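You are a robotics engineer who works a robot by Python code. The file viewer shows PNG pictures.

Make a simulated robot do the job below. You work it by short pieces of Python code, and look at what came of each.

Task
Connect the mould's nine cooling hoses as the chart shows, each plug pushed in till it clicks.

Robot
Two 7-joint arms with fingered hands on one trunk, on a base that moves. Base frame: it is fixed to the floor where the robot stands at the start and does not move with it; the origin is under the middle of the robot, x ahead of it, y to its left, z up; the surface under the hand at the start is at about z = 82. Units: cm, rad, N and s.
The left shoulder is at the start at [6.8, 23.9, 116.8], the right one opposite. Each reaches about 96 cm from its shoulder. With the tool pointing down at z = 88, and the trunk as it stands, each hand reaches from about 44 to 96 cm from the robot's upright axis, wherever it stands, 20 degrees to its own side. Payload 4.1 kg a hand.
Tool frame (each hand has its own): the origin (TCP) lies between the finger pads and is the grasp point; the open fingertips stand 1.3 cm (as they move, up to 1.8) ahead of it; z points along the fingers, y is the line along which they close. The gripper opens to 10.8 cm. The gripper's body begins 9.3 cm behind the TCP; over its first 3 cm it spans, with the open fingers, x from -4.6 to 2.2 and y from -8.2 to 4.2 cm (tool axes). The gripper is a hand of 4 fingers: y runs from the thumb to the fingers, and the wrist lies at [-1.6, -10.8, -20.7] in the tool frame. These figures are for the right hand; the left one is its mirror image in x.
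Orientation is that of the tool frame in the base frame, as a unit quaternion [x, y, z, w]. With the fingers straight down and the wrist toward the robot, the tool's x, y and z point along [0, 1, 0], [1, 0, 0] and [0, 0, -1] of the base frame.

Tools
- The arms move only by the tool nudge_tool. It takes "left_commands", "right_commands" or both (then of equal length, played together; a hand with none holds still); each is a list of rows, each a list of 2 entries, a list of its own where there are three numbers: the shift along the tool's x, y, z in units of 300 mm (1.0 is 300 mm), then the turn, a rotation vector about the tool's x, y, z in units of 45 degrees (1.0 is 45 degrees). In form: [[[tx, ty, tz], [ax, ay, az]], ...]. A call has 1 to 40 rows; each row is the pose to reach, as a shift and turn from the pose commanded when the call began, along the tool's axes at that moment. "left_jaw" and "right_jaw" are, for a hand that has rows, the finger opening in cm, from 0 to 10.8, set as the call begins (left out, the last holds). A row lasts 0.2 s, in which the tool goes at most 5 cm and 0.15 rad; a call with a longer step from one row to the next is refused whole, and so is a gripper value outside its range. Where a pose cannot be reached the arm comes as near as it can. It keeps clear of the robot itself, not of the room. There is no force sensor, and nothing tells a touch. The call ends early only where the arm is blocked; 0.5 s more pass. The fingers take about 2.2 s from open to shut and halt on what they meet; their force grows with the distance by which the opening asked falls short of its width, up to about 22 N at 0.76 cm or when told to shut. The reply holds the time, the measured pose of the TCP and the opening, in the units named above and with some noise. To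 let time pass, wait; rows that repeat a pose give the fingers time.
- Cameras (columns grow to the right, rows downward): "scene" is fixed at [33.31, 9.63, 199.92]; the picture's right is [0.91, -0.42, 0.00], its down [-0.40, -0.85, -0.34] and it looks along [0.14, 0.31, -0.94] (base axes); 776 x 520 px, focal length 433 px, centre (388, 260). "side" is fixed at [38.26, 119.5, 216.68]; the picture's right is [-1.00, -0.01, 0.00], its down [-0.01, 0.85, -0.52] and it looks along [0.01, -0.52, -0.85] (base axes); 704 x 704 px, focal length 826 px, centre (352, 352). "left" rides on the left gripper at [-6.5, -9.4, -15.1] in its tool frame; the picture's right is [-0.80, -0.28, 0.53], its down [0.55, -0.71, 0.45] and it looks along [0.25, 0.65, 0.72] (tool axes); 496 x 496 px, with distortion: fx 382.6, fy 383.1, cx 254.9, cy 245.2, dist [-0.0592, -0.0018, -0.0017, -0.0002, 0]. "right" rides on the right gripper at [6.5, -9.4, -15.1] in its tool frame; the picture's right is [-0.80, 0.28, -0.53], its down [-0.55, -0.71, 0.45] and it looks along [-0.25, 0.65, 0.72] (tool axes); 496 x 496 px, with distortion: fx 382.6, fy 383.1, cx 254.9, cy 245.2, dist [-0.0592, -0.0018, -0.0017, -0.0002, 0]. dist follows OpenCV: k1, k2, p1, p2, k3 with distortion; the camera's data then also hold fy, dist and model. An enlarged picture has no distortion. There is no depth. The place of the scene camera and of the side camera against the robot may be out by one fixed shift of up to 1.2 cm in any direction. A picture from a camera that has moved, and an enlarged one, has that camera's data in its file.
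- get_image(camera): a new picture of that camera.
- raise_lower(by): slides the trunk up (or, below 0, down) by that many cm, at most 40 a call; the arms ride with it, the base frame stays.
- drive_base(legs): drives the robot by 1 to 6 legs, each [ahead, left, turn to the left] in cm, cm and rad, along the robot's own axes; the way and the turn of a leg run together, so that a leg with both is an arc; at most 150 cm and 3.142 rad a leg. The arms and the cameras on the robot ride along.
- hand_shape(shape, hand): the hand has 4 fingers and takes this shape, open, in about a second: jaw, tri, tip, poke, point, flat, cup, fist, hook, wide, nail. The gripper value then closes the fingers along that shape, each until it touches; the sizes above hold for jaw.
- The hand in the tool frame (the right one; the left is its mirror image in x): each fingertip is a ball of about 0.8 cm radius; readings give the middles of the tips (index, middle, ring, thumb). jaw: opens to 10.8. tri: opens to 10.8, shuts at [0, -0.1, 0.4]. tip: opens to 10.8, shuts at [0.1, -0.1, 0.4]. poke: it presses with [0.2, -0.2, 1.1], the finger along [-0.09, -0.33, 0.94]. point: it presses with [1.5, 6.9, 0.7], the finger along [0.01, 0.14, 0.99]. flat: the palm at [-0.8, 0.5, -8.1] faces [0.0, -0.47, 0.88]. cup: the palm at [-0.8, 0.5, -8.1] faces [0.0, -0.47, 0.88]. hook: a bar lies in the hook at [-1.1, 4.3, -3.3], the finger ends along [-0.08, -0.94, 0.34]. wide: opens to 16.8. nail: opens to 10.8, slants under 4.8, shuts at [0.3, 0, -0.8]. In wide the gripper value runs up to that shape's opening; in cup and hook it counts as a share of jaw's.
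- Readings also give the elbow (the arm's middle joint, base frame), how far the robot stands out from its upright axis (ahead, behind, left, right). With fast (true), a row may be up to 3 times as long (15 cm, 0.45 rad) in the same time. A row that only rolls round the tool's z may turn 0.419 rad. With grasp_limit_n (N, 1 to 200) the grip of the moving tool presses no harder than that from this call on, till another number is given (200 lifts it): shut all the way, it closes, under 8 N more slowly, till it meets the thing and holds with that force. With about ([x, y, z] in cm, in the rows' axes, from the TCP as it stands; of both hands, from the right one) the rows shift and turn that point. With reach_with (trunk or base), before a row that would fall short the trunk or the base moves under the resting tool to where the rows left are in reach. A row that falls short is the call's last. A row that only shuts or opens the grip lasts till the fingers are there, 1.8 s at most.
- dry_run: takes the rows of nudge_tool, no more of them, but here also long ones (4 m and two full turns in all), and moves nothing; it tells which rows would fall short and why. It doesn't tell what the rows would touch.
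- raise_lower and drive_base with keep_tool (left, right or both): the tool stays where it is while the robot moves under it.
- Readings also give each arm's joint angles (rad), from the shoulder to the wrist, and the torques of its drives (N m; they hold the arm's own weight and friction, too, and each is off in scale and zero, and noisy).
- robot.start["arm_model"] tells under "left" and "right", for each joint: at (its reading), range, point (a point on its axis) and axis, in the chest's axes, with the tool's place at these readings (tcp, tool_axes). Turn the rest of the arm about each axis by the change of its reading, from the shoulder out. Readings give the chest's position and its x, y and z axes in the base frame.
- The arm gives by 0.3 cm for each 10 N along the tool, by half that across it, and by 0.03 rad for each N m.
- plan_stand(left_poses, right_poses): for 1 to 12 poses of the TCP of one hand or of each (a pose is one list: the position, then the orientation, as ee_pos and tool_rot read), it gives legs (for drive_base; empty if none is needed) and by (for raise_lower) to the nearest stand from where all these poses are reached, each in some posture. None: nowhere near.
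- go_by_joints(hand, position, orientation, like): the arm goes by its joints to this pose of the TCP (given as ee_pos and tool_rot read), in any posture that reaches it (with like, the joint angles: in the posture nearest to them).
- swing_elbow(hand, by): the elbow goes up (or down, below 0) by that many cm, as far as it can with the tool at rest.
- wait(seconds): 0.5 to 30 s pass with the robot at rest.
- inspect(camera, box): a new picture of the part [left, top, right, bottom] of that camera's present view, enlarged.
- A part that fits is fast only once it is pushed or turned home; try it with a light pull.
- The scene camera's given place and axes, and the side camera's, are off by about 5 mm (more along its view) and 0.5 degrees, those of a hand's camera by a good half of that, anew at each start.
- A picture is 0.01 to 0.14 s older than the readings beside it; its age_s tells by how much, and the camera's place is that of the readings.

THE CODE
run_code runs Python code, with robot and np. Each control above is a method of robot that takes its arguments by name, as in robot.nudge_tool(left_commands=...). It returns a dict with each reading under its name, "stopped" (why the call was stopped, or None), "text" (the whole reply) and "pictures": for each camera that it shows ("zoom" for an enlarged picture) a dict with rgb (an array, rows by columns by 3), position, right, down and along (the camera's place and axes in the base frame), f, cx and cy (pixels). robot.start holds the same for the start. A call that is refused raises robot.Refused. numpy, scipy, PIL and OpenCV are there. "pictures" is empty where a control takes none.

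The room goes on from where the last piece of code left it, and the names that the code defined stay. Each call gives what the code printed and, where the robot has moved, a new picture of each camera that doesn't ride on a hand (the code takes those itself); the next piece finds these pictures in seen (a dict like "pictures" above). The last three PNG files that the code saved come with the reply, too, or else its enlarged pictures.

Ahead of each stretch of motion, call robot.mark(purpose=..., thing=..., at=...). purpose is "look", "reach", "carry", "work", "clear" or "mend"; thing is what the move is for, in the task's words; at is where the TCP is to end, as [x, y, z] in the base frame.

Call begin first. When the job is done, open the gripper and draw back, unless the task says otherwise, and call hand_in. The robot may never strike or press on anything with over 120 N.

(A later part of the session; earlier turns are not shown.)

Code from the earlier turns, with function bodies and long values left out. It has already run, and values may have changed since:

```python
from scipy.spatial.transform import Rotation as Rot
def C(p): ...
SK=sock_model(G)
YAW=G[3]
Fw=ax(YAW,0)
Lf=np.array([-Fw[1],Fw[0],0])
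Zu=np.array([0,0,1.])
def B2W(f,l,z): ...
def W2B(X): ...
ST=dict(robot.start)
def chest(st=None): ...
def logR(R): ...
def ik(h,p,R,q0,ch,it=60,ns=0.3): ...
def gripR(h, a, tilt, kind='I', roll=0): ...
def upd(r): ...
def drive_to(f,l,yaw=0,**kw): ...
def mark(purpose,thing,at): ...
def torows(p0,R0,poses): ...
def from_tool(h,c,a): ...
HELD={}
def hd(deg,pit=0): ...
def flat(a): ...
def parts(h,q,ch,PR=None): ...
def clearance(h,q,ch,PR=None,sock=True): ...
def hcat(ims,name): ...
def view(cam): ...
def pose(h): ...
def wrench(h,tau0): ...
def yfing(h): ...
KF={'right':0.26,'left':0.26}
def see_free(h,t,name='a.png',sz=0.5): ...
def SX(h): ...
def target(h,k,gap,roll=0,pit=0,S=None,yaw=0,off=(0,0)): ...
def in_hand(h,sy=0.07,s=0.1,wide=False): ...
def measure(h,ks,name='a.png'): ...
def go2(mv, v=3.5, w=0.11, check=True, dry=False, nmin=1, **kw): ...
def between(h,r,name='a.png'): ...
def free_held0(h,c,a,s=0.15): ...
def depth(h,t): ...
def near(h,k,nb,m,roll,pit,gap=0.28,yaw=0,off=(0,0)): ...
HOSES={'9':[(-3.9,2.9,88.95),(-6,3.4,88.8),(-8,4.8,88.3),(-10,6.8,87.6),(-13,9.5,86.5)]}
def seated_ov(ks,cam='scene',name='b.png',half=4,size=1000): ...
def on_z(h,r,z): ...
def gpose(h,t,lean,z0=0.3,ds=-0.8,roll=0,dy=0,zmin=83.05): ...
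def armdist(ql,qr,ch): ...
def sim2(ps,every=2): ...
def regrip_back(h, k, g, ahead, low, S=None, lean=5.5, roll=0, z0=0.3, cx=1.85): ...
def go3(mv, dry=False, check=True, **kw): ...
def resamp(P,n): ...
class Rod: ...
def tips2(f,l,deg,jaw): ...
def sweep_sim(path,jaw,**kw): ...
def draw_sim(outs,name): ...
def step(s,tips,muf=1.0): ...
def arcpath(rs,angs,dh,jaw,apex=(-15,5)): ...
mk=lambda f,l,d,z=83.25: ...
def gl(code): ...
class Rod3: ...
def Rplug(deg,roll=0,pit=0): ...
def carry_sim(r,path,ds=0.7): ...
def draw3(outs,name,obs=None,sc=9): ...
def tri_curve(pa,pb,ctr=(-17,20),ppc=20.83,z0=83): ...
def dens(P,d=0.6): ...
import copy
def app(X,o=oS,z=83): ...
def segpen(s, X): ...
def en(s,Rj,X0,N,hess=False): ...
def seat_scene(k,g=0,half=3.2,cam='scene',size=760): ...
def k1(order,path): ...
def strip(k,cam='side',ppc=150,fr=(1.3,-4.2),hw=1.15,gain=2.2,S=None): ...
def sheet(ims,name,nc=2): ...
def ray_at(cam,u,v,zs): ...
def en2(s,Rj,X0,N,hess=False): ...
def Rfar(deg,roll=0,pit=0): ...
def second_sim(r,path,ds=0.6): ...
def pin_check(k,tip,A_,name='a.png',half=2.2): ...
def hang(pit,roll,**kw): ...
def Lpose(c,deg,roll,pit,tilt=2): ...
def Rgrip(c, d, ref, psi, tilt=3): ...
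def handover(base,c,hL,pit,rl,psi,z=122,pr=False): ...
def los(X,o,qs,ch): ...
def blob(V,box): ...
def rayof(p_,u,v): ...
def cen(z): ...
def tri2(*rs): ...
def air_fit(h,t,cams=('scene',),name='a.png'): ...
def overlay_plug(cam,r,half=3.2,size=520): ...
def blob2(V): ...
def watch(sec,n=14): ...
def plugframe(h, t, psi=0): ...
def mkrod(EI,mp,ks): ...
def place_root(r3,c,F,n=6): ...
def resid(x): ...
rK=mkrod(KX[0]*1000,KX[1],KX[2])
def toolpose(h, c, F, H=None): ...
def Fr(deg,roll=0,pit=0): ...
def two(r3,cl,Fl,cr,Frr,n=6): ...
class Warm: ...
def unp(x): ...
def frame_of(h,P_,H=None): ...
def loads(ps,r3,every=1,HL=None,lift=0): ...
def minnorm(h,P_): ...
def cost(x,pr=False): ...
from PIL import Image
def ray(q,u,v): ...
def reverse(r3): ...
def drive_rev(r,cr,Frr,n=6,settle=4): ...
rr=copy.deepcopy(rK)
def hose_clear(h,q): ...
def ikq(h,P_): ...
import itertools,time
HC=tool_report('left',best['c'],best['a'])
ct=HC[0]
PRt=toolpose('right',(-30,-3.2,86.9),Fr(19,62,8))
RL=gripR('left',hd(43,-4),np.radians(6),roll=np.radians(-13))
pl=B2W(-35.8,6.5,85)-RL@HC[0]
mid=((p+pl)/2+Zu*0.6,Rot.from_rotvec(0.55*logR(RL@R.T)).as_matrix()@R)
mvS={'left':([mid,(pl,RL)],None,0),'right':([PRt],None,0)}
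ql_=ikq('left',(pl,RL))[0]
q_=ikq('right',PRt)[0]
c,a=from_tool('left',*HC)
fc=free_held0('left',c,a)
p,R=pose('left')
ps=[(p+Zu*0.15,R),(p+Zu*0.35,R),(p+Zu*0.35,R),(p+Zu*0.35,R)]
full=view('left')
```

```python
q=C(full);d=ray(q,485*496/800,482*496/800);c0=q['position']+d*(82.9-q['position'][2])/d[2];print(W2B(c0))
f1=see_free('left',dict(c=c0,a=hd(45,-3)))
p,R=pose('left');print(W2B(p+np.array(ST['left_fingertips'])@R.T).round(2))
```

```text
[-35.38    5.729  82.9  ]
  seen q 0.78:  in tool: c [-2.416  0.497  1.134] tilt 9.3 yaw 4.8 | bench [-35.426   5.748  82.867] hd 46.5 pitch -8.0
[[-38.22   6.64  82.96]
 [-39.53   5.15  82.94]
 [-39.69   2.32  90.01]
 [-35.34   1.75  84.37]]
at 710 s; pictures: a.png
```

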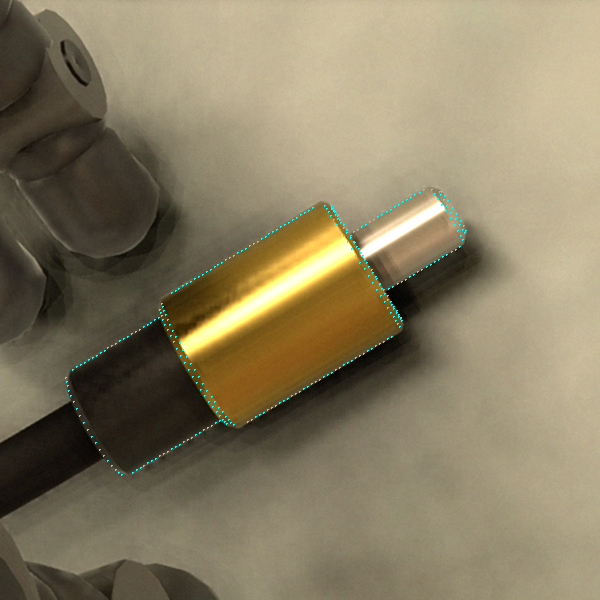

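```python
a=f1['a'];R1=gripR('left',a,np.radians(7),roll=np.radians(-6));g=f1['c']-a*0.72-R1@np.array([0,-0.1,0.28]);print(W2B(g))
ql_=ikq('left',(g,R1))[0];print(armdist(ql_,np.array(ST['right_joint angles']),chest()))
p,R=pose('left');mid=(g-flat(a)*1.0+Zu*0.65,Rot.from_rotvec(0.6*logR(R1@R.T)).as_matrix()@R)
mark('reach','left plug of the last black hose',g)
tau0=np.array(ST['left_joint torques'])
go2({'left':([mid,(g+Zu*0.3,R1),(g,R1)],3.0,0)},v=0.8,w=0.06)
print(wrench('left',tau0));f1=between('left',f1)
p,R=pose('left');print(W2B(p+np.array(ST['left_fingertips'])@R.T).round(2))
```

```text
[-36.008   5.321  83.235]
(4.8, 'wrist', 'wrist')
left n=6 at [-35.995   5.431  83.525] err [0.013 0.11  0.29 ] rot [0.002 0.001 0.005] w 3.06
[ 1.078  0.029 -2.825]
  free q 0.79 w 3.06  in tool: c [-0.752 -0.226  0.353] tilt 7.0 yaw 0.1 | bench [-35.299   5.805  83.185] hd 46.9 pitch -7.9
  axis at the thumb (y,z) [-0.227  0.26 ] s -0.76 tips below the axis (index, middle, thumb) [0.05  0.271 0.083] tips y [ 2.2   2.37 -2.41]
[[-36.98   7.53  82.87]
 [-38.32   6.32  82.88]
 [-37.65   3.38  89.64]
 [-34.22   3.77  83.43]]
at 712 s; pictures: scene, side, a.png
```

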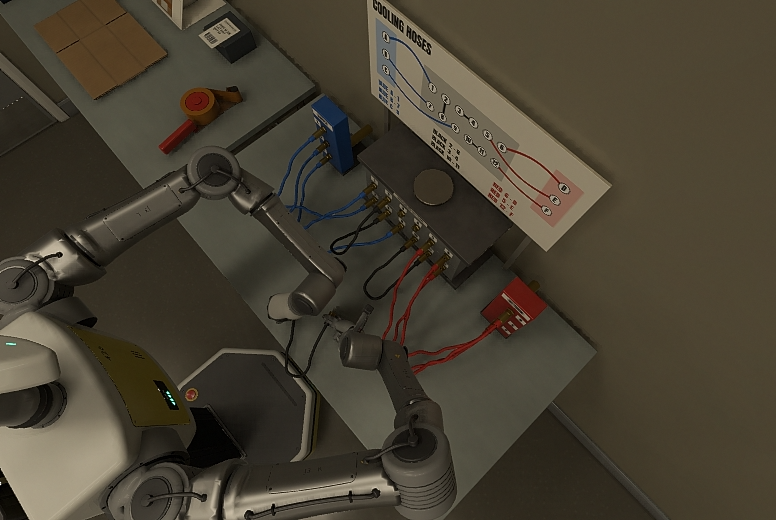

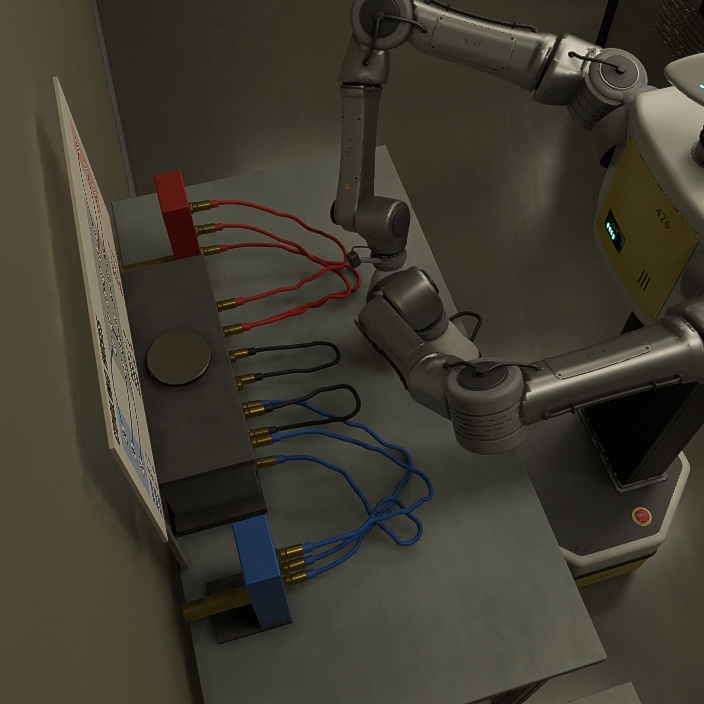

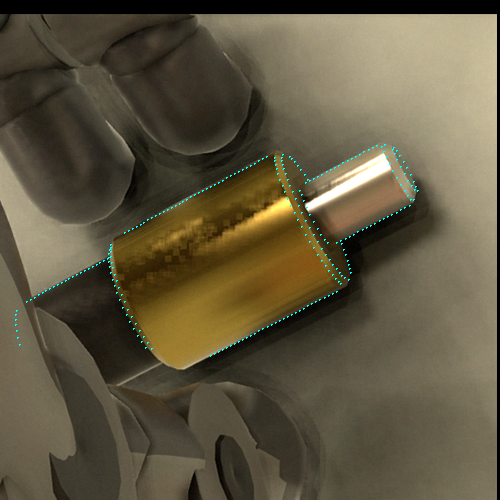

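```python
tau0=np.array(ST['left_joint torques']);row=[[0,0,-0.1/30],[0,0,0]]
upd(robot.nudge_tool(left_commands=[row]*3,left_jaw=0));print(wrench('left',tau0),ST['left_fingertips'],ST['left_gripper_width'])
ct,at=f1['H'];y0,x0=yfing('left');ct=ct.copy();ct[1]=y0+KF['left'];HELD['left']=(ct,at)
t=in_hand('left',s=0.15);depth('left',t);hcat([t['ov']],'a.png')
```

```text
[-0.874  0.187  2.018] [[-0.88, 1.55, 0.46], [0.88, 1.33, 0.51], [2.73, -0.78, -6.02], [0.04, -1.7, 0.31]] 1.41
  t 713.2 held q 0.75 K -0.03 w 1.41  in tool: c [-0.744 -0.152  0.339] tilt 6.2 yaw -0.8 | bench [-35.393   5.795  83.12 ] hd 46.1 pitch -7.1
  tips below the axis [0.106 0.347 0.056] [[-0.88, 1.55, 0.46], [0.88, 1.33, 0.51], [0.04, -1.7, 0.31]]
at 713 s; pictures: scene, side, a.png
```

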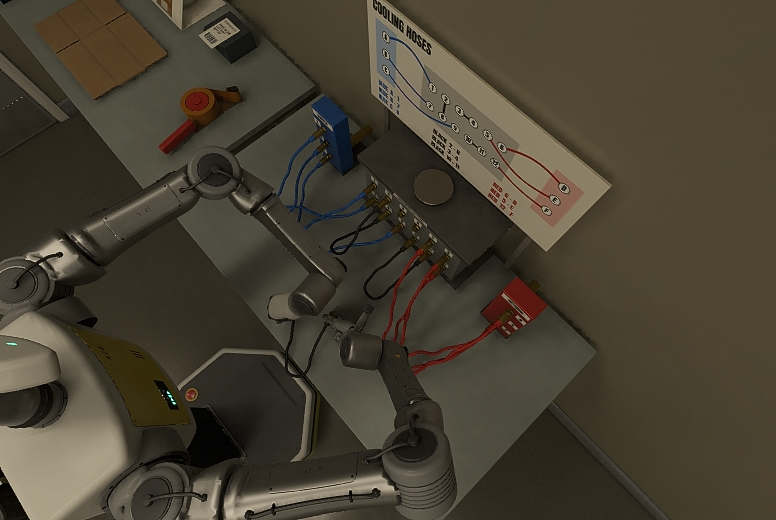

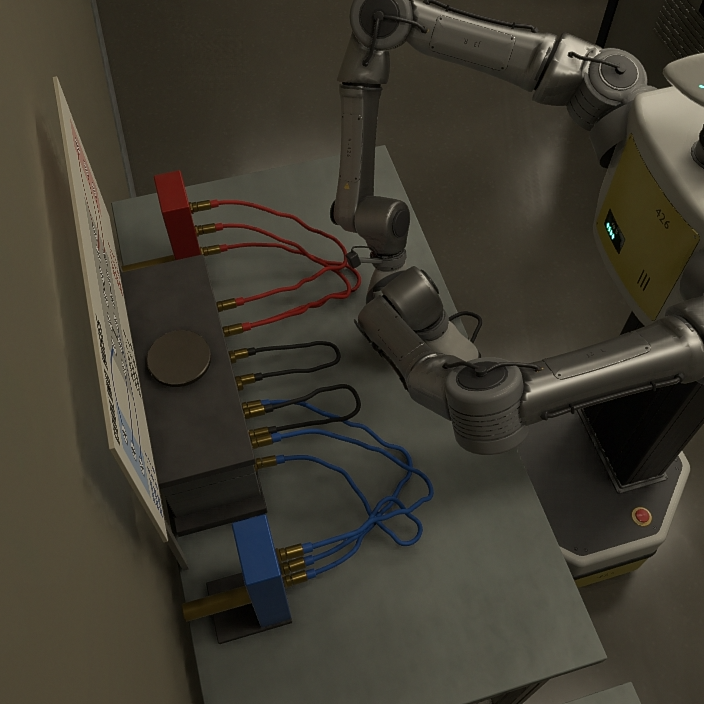

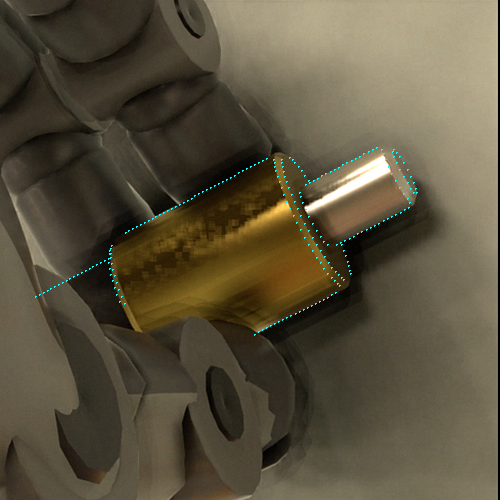

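```python
print(ST['robot x, y, heading'],YAW,chest())
```

```text
[-18.81, 31.33, 0.294] 0.2943072471282087 (array([-18.3 ,  31.45, 122.43]), array([[ 0.957, -0.289,  0.004],
       [ 0.289,  0.957,  0.   ],
       [-0.004,  0.001,  1.   ]]))
at 713 s; pictures: none, as the robot has not moved
```

```python
NAT=Fr(0,20,0)
def frameL(P_):
    c,F=frame_of('left',P_);return c,F@NAT
def ch_at(f,l):
    c,A=chest();b=W2B(np.r_[ST['robot x, y, heading'][:2],0]);return c+Fw*(f-b[0])+Lf*(l-b[1]),A
def chain(h,P0_,P1_,q,ch0,ch1,n=10):
    rv=logR(P1_[1]@P0_[1].T);ms=[];m6=[]
    for t_ in np.linspace(0,1,n+1)[1:]:
        q,e,mg,ps_=ik(h,P0_[0]+(P1_[0]-P0_[0])*t_,Rot.from_rotvec(rv*t_).as_matrix()@P0_[1],q,(ch0[0]+(ch1[0]-ch0[0])*t_,ch0[1]),12,ns=0.0);ms.append(mg);m6.append(abs(q[5]))
    return q,e,min(ms),min(m6)
def hclear(h,q,ch):
    A=parts(h,q,ch);best=(99,)
    for ka,(Pa,ra) in A.items():
        Pa=W2B(Pa)
        for kb,Hh in HOSES.items():
            Hh=np.array(Hh);Hs=np.concatenate([np.linspace(Hh[i],Hh[i+1],6) for i in range(len(Hh)-1)])
            d=np.linalg.norm(Pa[:,None]-Hs[None],axis=2)-np.broadcast_to(ra,len(Pa))[:,None]-0.45
            if d.min()<best[0]: best=(round(float(d.min()),1),ka,kb)
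    return best
CH1=ch_at(-70.5,3);qL0=np.array(ST['left_joint angles']);qR0=np.array(ST['right_joint angles'])
rs=copy.deepcopy(rK);cl,Fl=frameL(pose('left'));cr,Frr=frame_of('right',pose('right'));print([x.round(0) for x in two(rs,cl,Fl,cr,Frr)[1:]])
for rl in (10,15,20):
    PL=target('left','3',-1.2,rl,0);qL,e,mg,m6=chain('left',pose('left'),PL,qL0,chest(),CH1);print(rl,qL.round(2),e,mg,clearance('left',qL,CH1),hclear('left',qL,CH1))
PL=target('left','3',0.3,12,3.5);qL,e,mg,m6=chain('left',pose('left'),PL,qL0,chest(),CH1);clL,FlL=frameL(PL)
res=[]
for f,l,z,dg,roll,pit in itertools.product((-9,-13),(-11,-14),(99,103),(-30,-15,0),(40,55),(-10,5)):
    P_=toolpose('right',(f,l,z),Fr(dg,roll,pit));q_,e,mg,m6=chain('right',pose('right'),P_,qR0,chest(),CH1,6)
    cc=clearance('right',q_,CH1);kk=min(cc,key=lambda x:cc[x][1]);ad=armdist(qL,q_,CH1)[0];hc=hclear('right',q_,CH1)[0]
    if e>0.02 or cc[kk][1]<2 or ad<2.5 or hc<1: continue
    X,ML,MR_,Fp=two(copy.deepcopy(rs),clL,FlL,np.array([f,l,z],float),Fr(dg,roll,pit),n=10)
    ML=NAT@ML;res.append((max(abs(ML[1]),abs(MR_[1])),(f,l,z,dg,roll,pit),ML.round(0),MR_.round(0),round(mg,2),round(m6,2),q_[5].round(2),cc[kk][1],ad,hc,X[:,2].min().round(1)))
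res.sort(key=lambda r:r[0])
for r in res[:25]: print(*r[1:])
print(len(res))
```

```text
[array([  23., -112.,  -11.]), array([-235., -202.,  248.]), array([-13.,  -3.,  74.])]
10 [ 1.74  0.32 -1.78  0.95 -1.48  1.59 -0.59] 2.2092088701471538e-08 0.3831410311972032 {'wrist': ('ring', 12.0), 'fore': ('plate', 13.4), 'elbow': ('plate', 21.4), 'j7': ('plate', 6.2), 'cam': ('ring', 7.8), 'hand': ('s2', 1.1)} (1.7, 'hand', '2')
15 [ 1.72  0.38 -1.74  1.01 -1.47  1.54 -0.58] 1.963410659539199e-08 0.42878786213058295 {'wrist': ('ring', 12.3), 'fore': ('plate', 14.1), 'elbow': ('plate', 21.3), 'j7': ('plate', 6.5), 'cam': ('ring', 8.3), 'hand': ('s2', 0.8)} (1.2, 'hand', '2')
20 [ 1.7   0.43 -1.71  1.06 -1.46  1.48 -0.57] 1.8970606775627327e-08 0.47014813889575024 {'wrist': ('ring', 12.4), 'fore': ('plate', 14.6), 'elbow': ('supply', 21.1), 'j7': ('plate', 6.7), 'cam': ('ring', 8.7), 'hand': ('s2', 0.5)} (0.8, 'hand', '2')
(-9, -14, 99, -30, 55, 5) [-22. -82. 358.] [-202. -823. -165.] 0.03 0.23 0.33 9.7 3.6 2.7 94.2
(-9, -11, 99, -30, 55, -10) [-25. 206.  39.] [-238. -825.  137.] 0.22 0.32 0.59 9.6 3.6 1.5 96.2
(-9, -14, 99, -30, 40, -10) [-48. 123. 388.] [-161. -930. -248.] 0.12 0.34 0.84 9.4 3.6 3.5 96.5
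(-9, -14, 103, -30, 55, 5) [-74. 135. 474.] [-241. -973.   66.] 0.03 0.26 0.41 10.4 3.7 6.1 96.1
(-9, -14, 99, -30, 55, -10) [-33. 128. 382.] [-221. -980.   13.] 0.22 0.33 0.62 10.0 6.5 2.7 96.1
(-9, -11, 99, -15, 55, 5) [-16. -42. 158.] [-223. -989. -251.] 0.15 0.3 0.43 8.5 2.6 1.4 94.1
(-9, -11, 103, -30, 55, -10) [-84. 390. 143.] [ -283. -1014.   357.] 0.23 0.33 0.66 10.5 2.7 5.4 96.7
(-9, -11, 99, -15, 55, -10) [-31. 181. 184.] [ -231. -1113.  -144.] 0.33 0.36 0.76 8.5 5.2 1.3 96.2
(-13, -11, 99, -30, 55, -10) [-38. 225. -74.] [ -226. -1141.  -169.] 0.15 0.31 0.5 13.3 3.4 3.5 96.1
(-9, -11, 103, -15, 55, 5) [-72. 135. 281.] [ -268. -1148.    24.] 0.18 0.3 0.52 9.4 2.7 5.1 95.6
(-13, -14, 99, -30, 55, 5) [-40. -60. 255.] [ -203. -1156.  -404.] 0.03 0.16 0.32 13.7 6.0 3.8 94.2
(-13, -14, 99, -30, 40, -10) [-55. 149. 289.] [ -150. -1162.  -604.] 0.07 0.32 0.76 12.8 2.7 4.6 96.5
(-9, -14, 99, -15, 55, 5) [ -29. -108.  494.] [ -208. -1166.  -414.] 0.17 0.3 0.47 9.0 5.6 2.9 94.2
(-9, -14, 99, -15, 40, -10) [-51. 101. 528.] [ -153. -1172.  -620.] 0.19 0.37 0.93 8.9 4.4 3.6 96.6
(-9, -14, 103, -30, 55, -10) [-84. 341. 486.] [ -258. -1172.   223.] 0.22 0.34 0.69 10.6 5.6 6.0 96.7
(-9, -14, 103, -30, 40, -10) [-97. 338. 494.] [ -197. -1173.   -93.] 0.13 0.35 0.91 10.4 3.8 7.0 96.7
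(-13, -11, 103, -30, 55, 5) [-84. 170.  26.] [ -260. -1194.    13.] 0.03 0.18 0.35 14.2 2.6 7.0 95.4
(-9, -14, 103, -15, 40, 5) [-89.  92. 618.] [ -186. -1244.  -490.] 0.05 0.31 0.68 9.5 2.5 7.0 96.2
(-9, -11, 99, 0, 55, 5) [-23. -83. 318.] [ -227. -1283.  -444.] 0.33 0.34 0.61 7.4 4.7 1.2 94.1
(-13, -14, 99, -30, 55, -10) [-44. 153. 282.] [ -209. -1286.  -281.] 0.15 0.31 0.54 12.7 6.3 3.7 96.1
(-9, -14, 99, 0, 40, 5) [ -47. -154.  653.] [ -151. -1295.  -987.] 0.14 0.33 0.68 8.2 2.9 3.6 94.5
(-9, -14, 99, -15, 55, -10) [-39. 108. 522.] [ -213. -1298.  -295.] 0.33 0.37 0.79 9.1 7.8 2.8 96.2
(-9, -11, 103, -15, 55, -10) [-87. 351. 291.] [ -275. -1327.   110.] 0.33 0.37 0.83 9.5 4.4 5.2 96.7
(-13, -11, 99, -15, 55, 5) [-37. -30.  38.] [ -221. -1328.  -468.] 0.06 0.27 0.34 12.4 4.2 2.9 94.0
(-13, -14, 103, -30, 55, 5) [-87. 138. 375.] [ -238. -1330.  -139.] 0.03 0.21 0.39 14.4 5.0 7.3 95.8
64
at 713 s; pictures: none, as the robot has not moved
```

```python
qLw={}
def evalR(x,PLs,CH=CH1,qLs=None,pr=False):
    f,l,z,dg,roll,pit=x;P_=toolpose('right',(f,l,z),Fr(dg,roll,pit));q_,e,mg,m6=chain('right',pose_R0,P_,qR0,chest(),CH,4)
    cc=clearance('right',q_,CH);kk=min(cc,key=lambda k:cc[k][1]);ad=min(armdist(ql,q_,CH)[0] for ql in qLs);hc=hclear('right',q_,CH)[0]
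    tips=W2B(P_[0]+np.array(ST['right_fingertips'])[[0,1,3]]@P_[1].T);tipc=min(np.linalg.norm(tips[:,None]-HP[None],axis=2).min()-1.7,9)
    pin=np.array([f,l,z])+Fr(dg,roll,pit)[:,0]*2.5
    pen=max(0,3.0-ad)*150+max(0,2-cc[kk][1])*150+max(0,1.5-hc)*150+max(0,1.5-tipc)*150+max(0,pin[0]+1.0)*150+max(0,0.3-abs(q_[5]))*1000+max(0,0.12-mg)*1500+e*3000
    cost=0;out=[]
    r_=copy.deepcopy(rs)
    for i,PL_ in enumerate(PLs):
        c_,F_=frameL(PL_);X,ML,MR_,Fp=two(r_,c_,F_,np.array([f,l,z],float),Fr(dg,roll,pit),n=6 if i==0 else 1);ML=NAT@ML;out+=[ML.round(0),MR_.round(0)]
        cost=max(cost,max(abs(ML[1])*1.2,abs(MR_[1]))+0.2*max(abs(ML[2]),abs(MR_[2]))+0.3*abs(MR_[0]))
    if pr: print(np.round(x,1),'cost %.0f pen %.0f'%(cost,pen),*out,'q',q_.round(2),'mg %.2f'%mg,kk,cc[kk],'ad',ad,'hose',hc,'tips %.1f'%tipc)
    return cost+pen
pose_R0=pose('right')
HP=np.concatenate([np.linspace(Hh[i],Hh[i+1],6) for Hh in [np.r_[[np.array(v[0])+[4,0,0]],np.array(v)] for v in HOSES.values()] for i in range(len(Hh)-1)])
PLs=[target('left','3',1.5,14,3.5,off=(0,0.45)),target('left','3',-0.6,14,2)];qLs=[chain('left',pose('left'),P_,qL0,chest(),CH1)[0] for P_ in PLs]
rng=np.random.default_rng(0);mu=np.array([-5,-11,102,-30,55,-5.]);sg=np.array([1.5,2,1.5,12,10,10.]);t0=time.time()
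for it in range(7):
    Xs=mu+sg*rng.standard_normal((36,6));Xs[0]=mu;cs=np.array([evalR(x,PLs,qLs=qLs) for x in Xs]);el=Xs[np.argsort(cs)[:7]];mu=el.mean(0);sg=0.6*sg+0.5*el.std(0);evalR(Xs[cs.argmin()],PLs,qLs=qLs,pr=True)
    if time.time()-t0>100: break
evalR(mu,PLs,qLs=qLs,pr=True)
```

```text
[ -4.5  -8.4 102.  -17.5  69.    6.5] cost 693 pen 0 [  9. 110. 269.] [-304. -332.  453.] [  0. 105. 122.] [-319. -516.  409.] q [ 1.8   1.08 -2.18  1.73 -0.78  0.37 -0.87] mg 0.38 hand ('s6', 4.5) ad 4.1 hose 1.8 tips 2.1
[ -3.2 -11.8 102.  -36.1  63.2  -1.3] cost 484 pen 0 [-22. 160. 516.] [-271. -100.  700.] [-26. 181. 379.] [-281. -277.  610.] q [ 1.96  1.01 -2.38  1.73 -0.7   0.38 -0.53] mg 0.19 hand ('s6', 4.9) ad 4.3 hose 2.5 tips 2.4
[ -3.1  -9.9 100.8 -35.7  63.7  -2.6] cost 430 pen 74 [  7. 154. 311.] [-266.   45.  757.] [  2. 180. 165.] [-278. -143.  654.] q [ 1.93  0.98 -2.36  1.71 -0.67  0.37 -0.53] mg 0.21 hand ('s6', 4.2) ad 2.8 hose 1.4 tips 1.3
[ -4.  -12.1 101.1 -41.4  64.4  -7.6] cost 499 pen 3 [-14. 201. 437.] [-284.  -72.  814.] [-18. 224. 307.] [-292. -256.  713.] q [ 1.92  1.05 -2.35  1.75 -0.63  0.38 -0.5 ] mg 0.21 hand ('s6', 5.6) ad 4.9 hose 2.0 tips 1.5
[ -4.  -10.2 100.7 -37.3  66.6  -5.7] cost 495 pen 15 [  7. 204. 260.] [-289.   -6.  783.] [  2. 223. 121.] [-300. -202.  683.] q [ 1.88  1.03 -2.32  1.75 -0.65  0.34 -0.55] mg 0.25 hand ('s6', 5.2) ad 3.7 hose 1.4 tips 1.6
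[ -3.1 -11.7 101.8 -34.3  64.4  -0.5] cost 481 pen 2 [-15. 127. 534.] [-271. -106.  662.] [-20. 151. 396.] [-281. -281.  578.] q [ 1.93  1.03 -2.36  1.73 -0.71  0.37 -0.57] mg 0.21 hand ('s6', 4.5) ad 4.7 hose 2.1 tips 2.2
[ -2.5 -11.5 101.7 -35.1  65.3   0.6] cost 378 pen 89 [ -9. 105. 546.] [-266.    1.  689.] [-13. 134. 403.] [-278. -173.  607.] q [ 1.94  1.01 -2.37  1.72 -0.71  0.33 -0.55] mg 0.20 hand ('s6', 3.9) ad 4.3 hose 1.7 tips 2.2
[ -3.3 -11.  100.9 -35.9  63.8  -3.6] cost 437 pen 15 [ -1. 142. 408.] [-269.  -48.  724.] [ -6. 168. 267.] [-279. -229.  625.] q [ 1.91  1.01 -2.34  1.71 -0.67  0.39 -0.55] mg 0.23 hand ('s6', 4.5) ad 4.0 hose 1.4 tips 1.8
at 713 s; pictures: none, as the robot has not moved
```

```python
XW=(-3.9,-11,101.6,-35,65,-3)
PRw=toolpose('right',XW[:3],Fr(*XW[3:]));PLp=target('left','3',1.5,14,3.5,off=(0,0.45))
sh=-Fw*(7.57+2.5)+Lf*1.6+Zu*1.5
PLc=(PLp[0]+sh,PLp[1]);PRc=(PRw[0]+sh-Fw*0.0,PRw[1]);print(frame_of('left',PLc)[0],frame_of('right',PRc)[0])
def lerpP(A,B,s,sr=None,dz=0): 
    sr=s if sr is None else sr;return A[0]+(B[0]-A[0])*s+Zu*dz,Rot.from_rotvec(sr*logR(B[1]@A[1].T)).as_matrix()@A[1]
L0,R0_=pose('left'),pose('right')
WL=[toolpose('left',(-33.8,6.3,88.5),Fr(37,-8,-5)),toolpose('left',(-25.5,6.2,95.5),Fr(18,-12,0)),PLc]
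WR=[toolpose('right',(-29.8,-4.2,92.3),Fr(8,63,5)),toolpose('right',(-23.3,-7,99.5),Fr(-15,65,0)),PRc]
mvS={'left':(WL,None,0),'right':(WR,None,0)}
ps=go2(mvS,dry=True,v=3.2,w=0.11);sim2(ps,2)
def loads2(ps,r3,every=1):
    n=len(list(ps.values())[0])
    for i in range(n):
        cl,Fl=frameL(ps['left'][i]) if 'left' in ps else frameL(pose('left'));cr,Frr=frame_of('right',ps['right'][i] if 'right' in ps else pose('right'))
        X,ML,MR_,Fp=two(r3,cl,Fl,cr,Frr,n=3 if i else 6)
        if i%every==0 or i==n-1: print(i,'L',cl.round(0),(NAT@ML).round(0),'R',cr.round(0),MR_.round(0),'low',X[:,2].min().round(1),'min f',X[:,0].min().round(0),'hose gap %.1f'%(np.linalg.norm(X[:,None]-HP[None],axis=2).min()-0.9))
    return X
X=loads2(ps,copy.deepcopy(rs),1)
q={k:np.array(ST[k+'_joint angles']) for k in ps};o=[]
for i in range(len(ps['left'])):
    for k in ps: q[k]=ik(k,*ps[k][i],q[k],chest(),30,ns=0)[0]
    o.append((hclear('left',q['left'],chest())[0],hclear('right',q['right'],chest())[0],q['right'][5].round(2)))
print(np.array(o).T)
```

```text
[-13.966   4.353  98.775] [-13.97  -9.4  103.1 ]
11 rows: every row is in reach
left fingertips at the last pose, as now bent (base frame): [[42.4, 50.9, 98.3], [40.6, 50.1, 98.0], [38.1, 48.8, 104.6], [42.2, 48.0, 99.0]]
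right fingertips at the last pose, as now bent (base frame): [[46.7, 35.5, 101.7], [45.0, 36.3, 102.0], [41.4, 31.0, 106.5], [46.4, 36.8, 104.4]]
0  left [-35.9   5.5  84.7] e0.00 mg0.54 hand:('bench', 4.1) right [-30.4  -3.8  87.9] e0.00 mg0.32 hand:('bench', 2.8) (5.0, 'wrist', 'wrist')
2  left [-33.9   6.   89.8] e0.00 mg0.48 hand:('bench', 9.2) right [-30.4  -4.7  92.9] e0.00 mg0.23 hand:('bench', 7.8) (5.8, 'wrist', 'wrist')
4  left [-29.3   6.1  94.1] e0.00 mg0.43 hand:('bench', 13.4) right [-27.5  -6.   97. ] e0.00 mg0.21 hand:('bench', 11.8) (6.9, 'wrist', 'wrist')
6  left [-23.7   6.   96.8] e0.00 mg0.42 hand:('bench', 16.1) right [-23.   -7.3 100. ] e0.00 mg0.19 hand:('bench', 14.8) (7.7, 'fore', 'wrist')
8  left [-17.8   5.1  98.6] e0.00 mg0.44 hand:('s2', 16.2) right [-17.6  -8.6 102.3] e0.00 mg0.18 hand:('bench', 17.1) (6.9, 'fore', 'wrist')
10  left [-14.8   4.6  98.9] e0.00 mg0.46 hand:('s2', 13.1) right [-14.7  -9.2 103. ] e0.00 mg0.17 hand:('s6', 15.3) (6.3, 'fore', 'wrist')
0 L [-35.   6.  84.] [  22.  -52. -120.] R [-30.  -3.  88.] [-235. -216.  307.] low 83.2 min f -47.0 hose gap 9.0
1 L [-35.   6.  87.] [  20.  -25. -117.] R [-30.  -4.  90.] [-244. -250.  323.] low 85.6 min f -47.0 hose gap 9.7
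2 L [-33.   6.  90.] [  22.   -0. -137.] R [-30.  -4.  93.] [-252. -296.  329.] low 88.3 min f -47.0 hose gap 10.8
3 L [-31.   6.  92.] [  22.   23. -118.] R [-29.  -5.  95.] [-259. -331.  337.] low 90.5 min f -46.0 hose gap 8.6
4 L [-29.   6.  94.] [ 18.  49. -38.] R [-27.  -6.  97.] [-265. -344.  366.] low 92.5 min f -44.0 hose gap 6.6
5 L [-26.   6.  95.] [12. 76. 74.] R [-25.  -7.  99.] [-270. -349.  410.] low 94.1 min f -41.0 hose gap 5.4
6 L [-23.   6.  97.] [  6.  99. 154.] R [-22.  -7. 100.] [-274. -344.  455.] low 95.5 min f -39.0 hose gap 4.5
7 L [-20.   6.  98.] [  1. 121. 237.] R [-20.  -8. 101.] [-277. -291.  525.] low 96.7 min f -36.0 hose gap 3.6
8 L [-17.   5.  98.] [ -4. 149. 319.] R [-17.  -9. 102.] [-279. -209.  613.] low 97.7 min f -33.0 hose gap 3.7
9 L [-15.   5.  99.] [ -9. 173. 368.] R [-15.  -9. 103.] [-282. -151.  675.] low 98.2 min f -31.0 hose gap 3.7
10 L [-14.   4.  99.] [-12. 186. 392.] R [-14.  -9. 103.] [-284. -122.  707.] low 98.4 min f -30.0 hose gap 3.8
[[ 9.5  11.4  12.8  11.4   9.9   8.6   7.5   6.1   5.3   4.7   4.4 ]
 [ 4.3   5.6   7.5   8.5   9.    8.8   8.6   8.4   8.    7.6   7.3 ]
 [ 0.28  0.27  0.25  0.25  0.28  0.3   0.31  0.32  0.33  0.35  0.35]]
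at 713 s; pictures: scene, side
```

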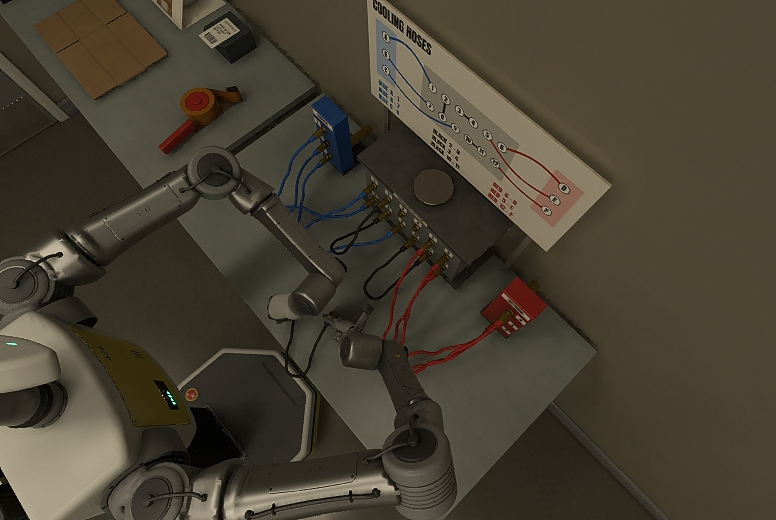

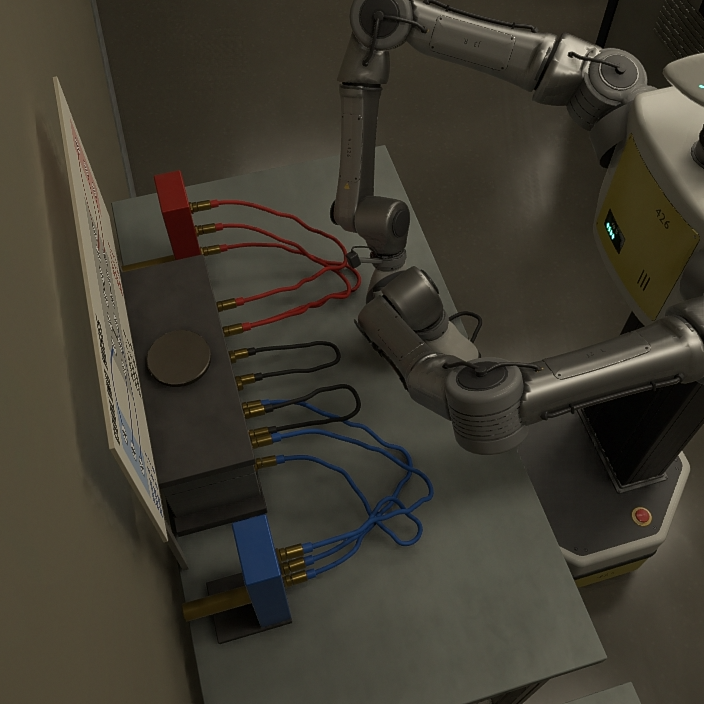

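```python
sh=-Fw*(7.5+2.5)+Lf*0.6+Zu*1.5
PLc=(PLp[0]+sh,PLp[1]);PRc=(PRw[0]+sh,PRw[1])
WL=[toolpose('left',(-33.8,6.2,88.5),Fr(37,-8,-5)),toolpose('left',(-25.5,5.6,95.5),Fr(18,-12,0)),PLc]
WR=[toolpose('right',(-29.8,-4.3,92.3),Fr(7,63,5)),toolpose('right',(-23.0,-7.6,99.5),Fr(-16,65,0)),PRc]
mark('carry','last black hose to sockets 3 and 4',PLp[0])
go2({'left':(WL,None,0),'right':(WR,None,0)},v=3.0,w=0.1)
tl=in_hand('left');depth('left',tl);tr=in_hand('right');depth('right',tr);hcat([tl['ov'],tr['ov']],'a.png')
print(ST['left_joint angles'],ST['right_joint angles'],armdist(np.array(ST['left_joint angles']),np.array(ST['right_joint angles']),chest()))
```

```text
left n=12 at [-14.766   3.561  98.803] err [-0.081  0.009 -0.139] rot [-0.    -0.001  0.006] w 1.23
right n=12 at [-14.493 -10.185 103.167] err [0.115 0.002 0.128] rot [ 0.001 -0.004  0.006] w 0.89
  t 716.4 held q 0.76 K 0.01 w 1.23  in tool: c [-0.764 -0.038  0.359] tilt 8.6 yaw -0.1 | bench [-13.953   3.473  98.593] hd 0.4 pitch 1.0
  tips below the axis [ 0.048  0.321 -0.011] [[-0.98, 1.34, 0.44], [0.88, 1.3, 0.43], [0.01, -1.26, 0.23]]
  t 716.4 held q 0.78 K 0.24 w 0.89  in tool: c [ 0.7   -0.25   0.175] tilt 3.3 yaw -2.2 | bench [-13.772 -10.409 103.282] hd -33.8 pitch -2.5
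  tips below the axis [0.284 0.323 0.128] [[0.89, 0.99, 0.47], [-1.0, 0.9, 0.4], [-0.04, -1.76, 0.26]]
[1.785, 0.426, -1.723, 1.281, -1.497, 1.557, -0.33] [1.881, 1.169, -2.194, 1.82, -0.953, 0.473, -0.365] (6.6, 'fore', 'wrist')
at 716 s; pictures: scene, side, a.png
```

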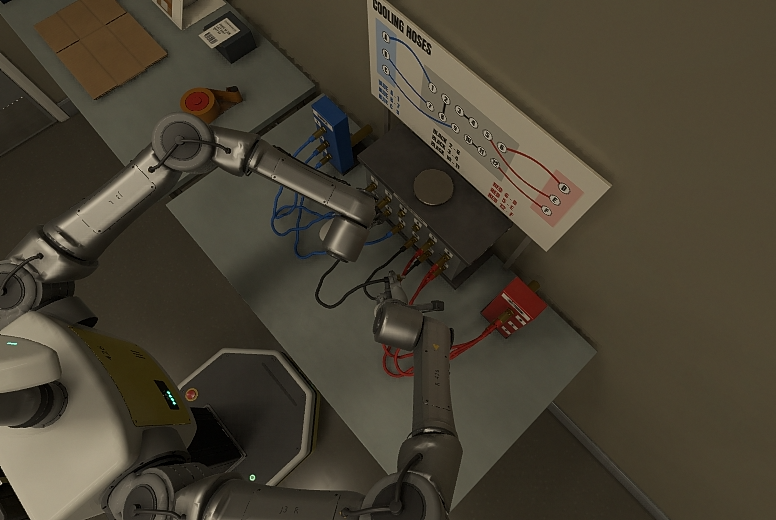

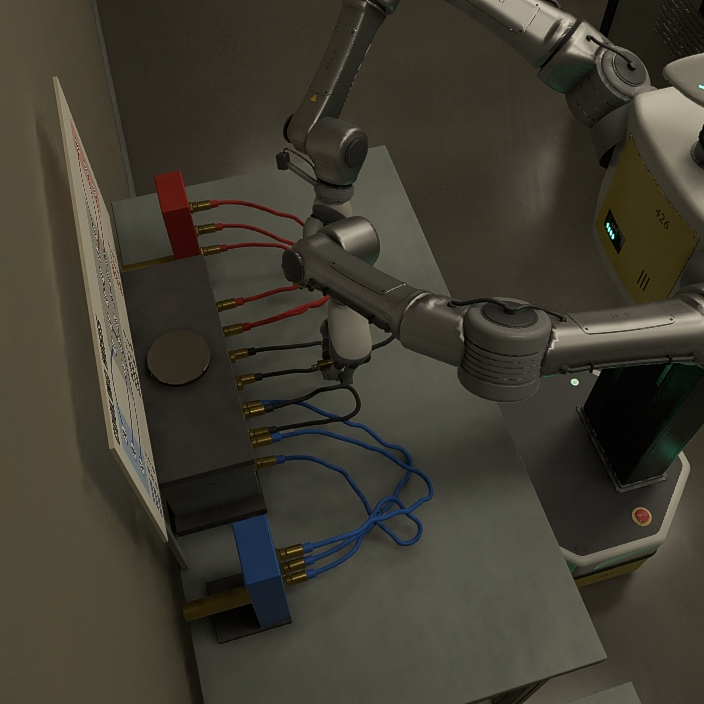

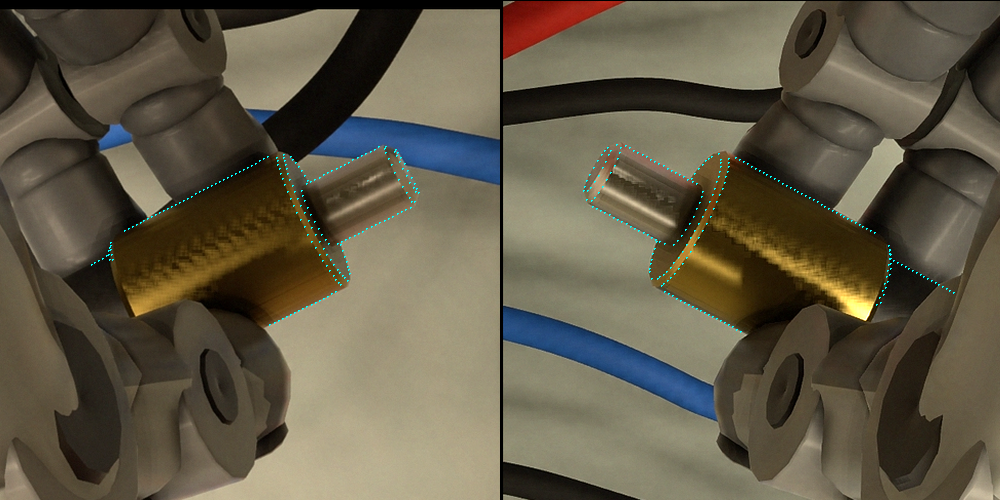

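```python
PLp=target('left','3',1.5,12,3.5,off=(0,0.45));PRw=toolpose('right',XW[:3],Fr(*XW[3:]))
mark('carry','last black hose to sockets 3 and 4',PLp[0])
drive_to(-70.6,4.0);BASE=tuple(W2B(np.r_[ST['robot x, y, heading'][:2],0])[:2])
print(W2B(pose('left')[0]),W2B(pose('right')[0]),W2B(PLp[0]),W2B(PRw[0]))
go2({'left':([PLp],None,0),'right':([PRw],None,0)},v=2.0)
m=measure('left',['3','4']);depth('left',m['t']);print(W2B(m['S'])-W2B(SK['3']))
print(armdist(np.array(ST['left_joint angles']),np.array(ST['right_joint angles']),chest()))
```

```text
base [-71.007   4.316   0.   ] -0.0043072471282087355
[-7.474  2.664 98.941] [ -7.366 -11.23  103.246] [-4.717  2.838 97.452] [ -4.617 -10.761 101.492]
left n=3 at [-4.761  2.8   97.457] err [-0.044 -0.038  0.005] rot [0.005 0.001 0.001] w 1.23
right n=3 at [ -4.556 -10.706 101.189] err [ 0.061  0.055 -0.302] rot [ 0.001 -0.003  0.003] w 0.89
  sock ['3', '4'] d(f,l,z) [ 0.037 -0.111  0.116]  q 0.79
  t 719.5 held q 0.78 K 0.04 w 1.23  in tool: c [-0.754 -0.017  0.399] tilt 8.8 yaw -0.5 | bench [-3.94   2.729 97.235] hd -0.4 pitch 3.4
  pin tip from the mouth: f -1.58 l 0.07 z 0.29 | yaw -0.4 pitch 3.4
  tips below the axis [ 0.006  0.286 -0.05 ] [[-0.98, 1.34, 0.44], [0.88, 1.3, 0.43], [0.01, -1.26, 0.23]]
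[ 0.037 -0.111  0.116]
(5.6, 'fore', 'wrist')
at 719 s; pictures: scene, side, a.png
```

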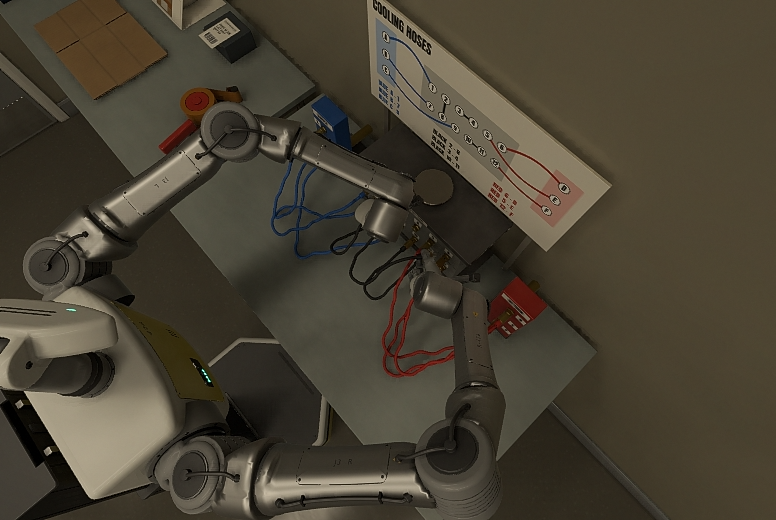

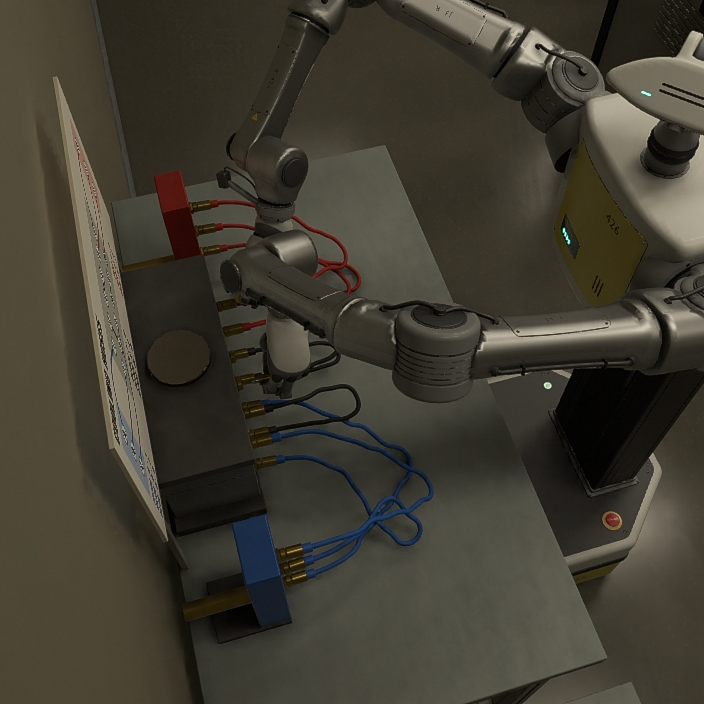

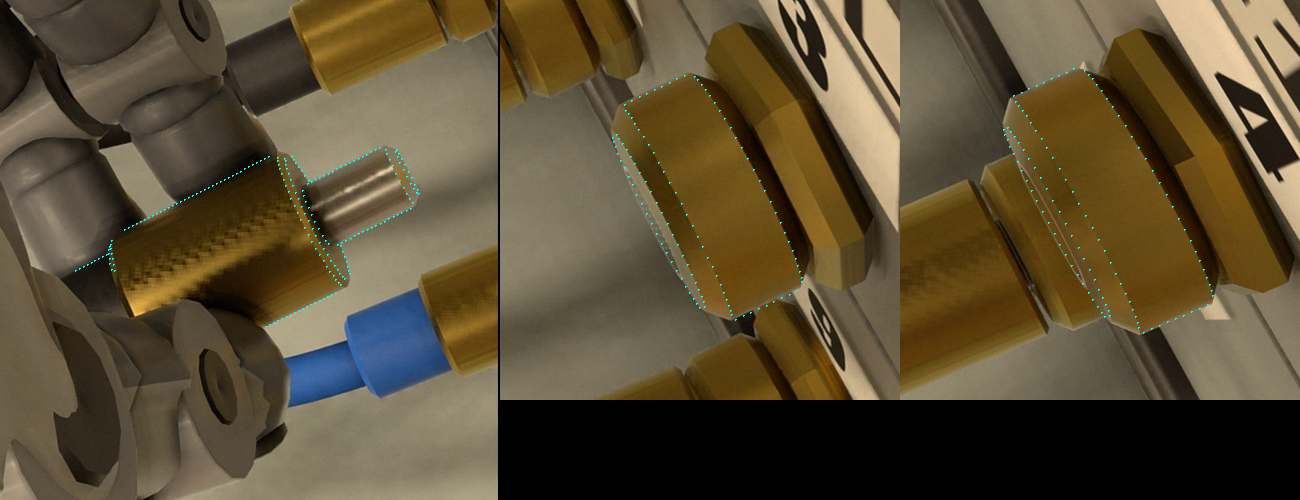

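```python
m=near('left','3','4',m,12,3.5)
pin_check('3',m['tip'],m['t']['a'],name='b.png')
```

```text
left n=1 at [-3.381  2.641 97.   ] err [ 0.08  -0.069 -0.161] rot [ 0.001 -0.001 -0.006] w 1.22
  sock ['3', '4'] d(f,l,z) [ 0.057 -0.193 -0.03 ]  q 0.82
  t 720.1 held q 0.79 K 0.03 w 1.22  in tool: c [-0.737 -0.034  0.42 ] tilt 9.4 yaw -0.6 | bench [-2.571  2.546 96.76 ] hd -0.5 pitch 3.1
  pin tip from the mouth: f -0.23 l -0.04 z -0.05 | yaw -0.5 pitch 3.1
  tips below the axis [-0.02   0.276  0.003] [[-0.98, 1.34, 0.44], [0.88, 1.3, 0.43], [0.01, -1.3, 0.3]]
side px per cm f,l,z [[-167.0, 41.0], [37.0, 143.0], [-18.0, -84.0]]
scene px per cm f,l,z [[125.0, -104.0], [-116.0, -114.0], [4.0, -73.0]]
at 720 s; pictures: scene, side, a.png, b.png
```

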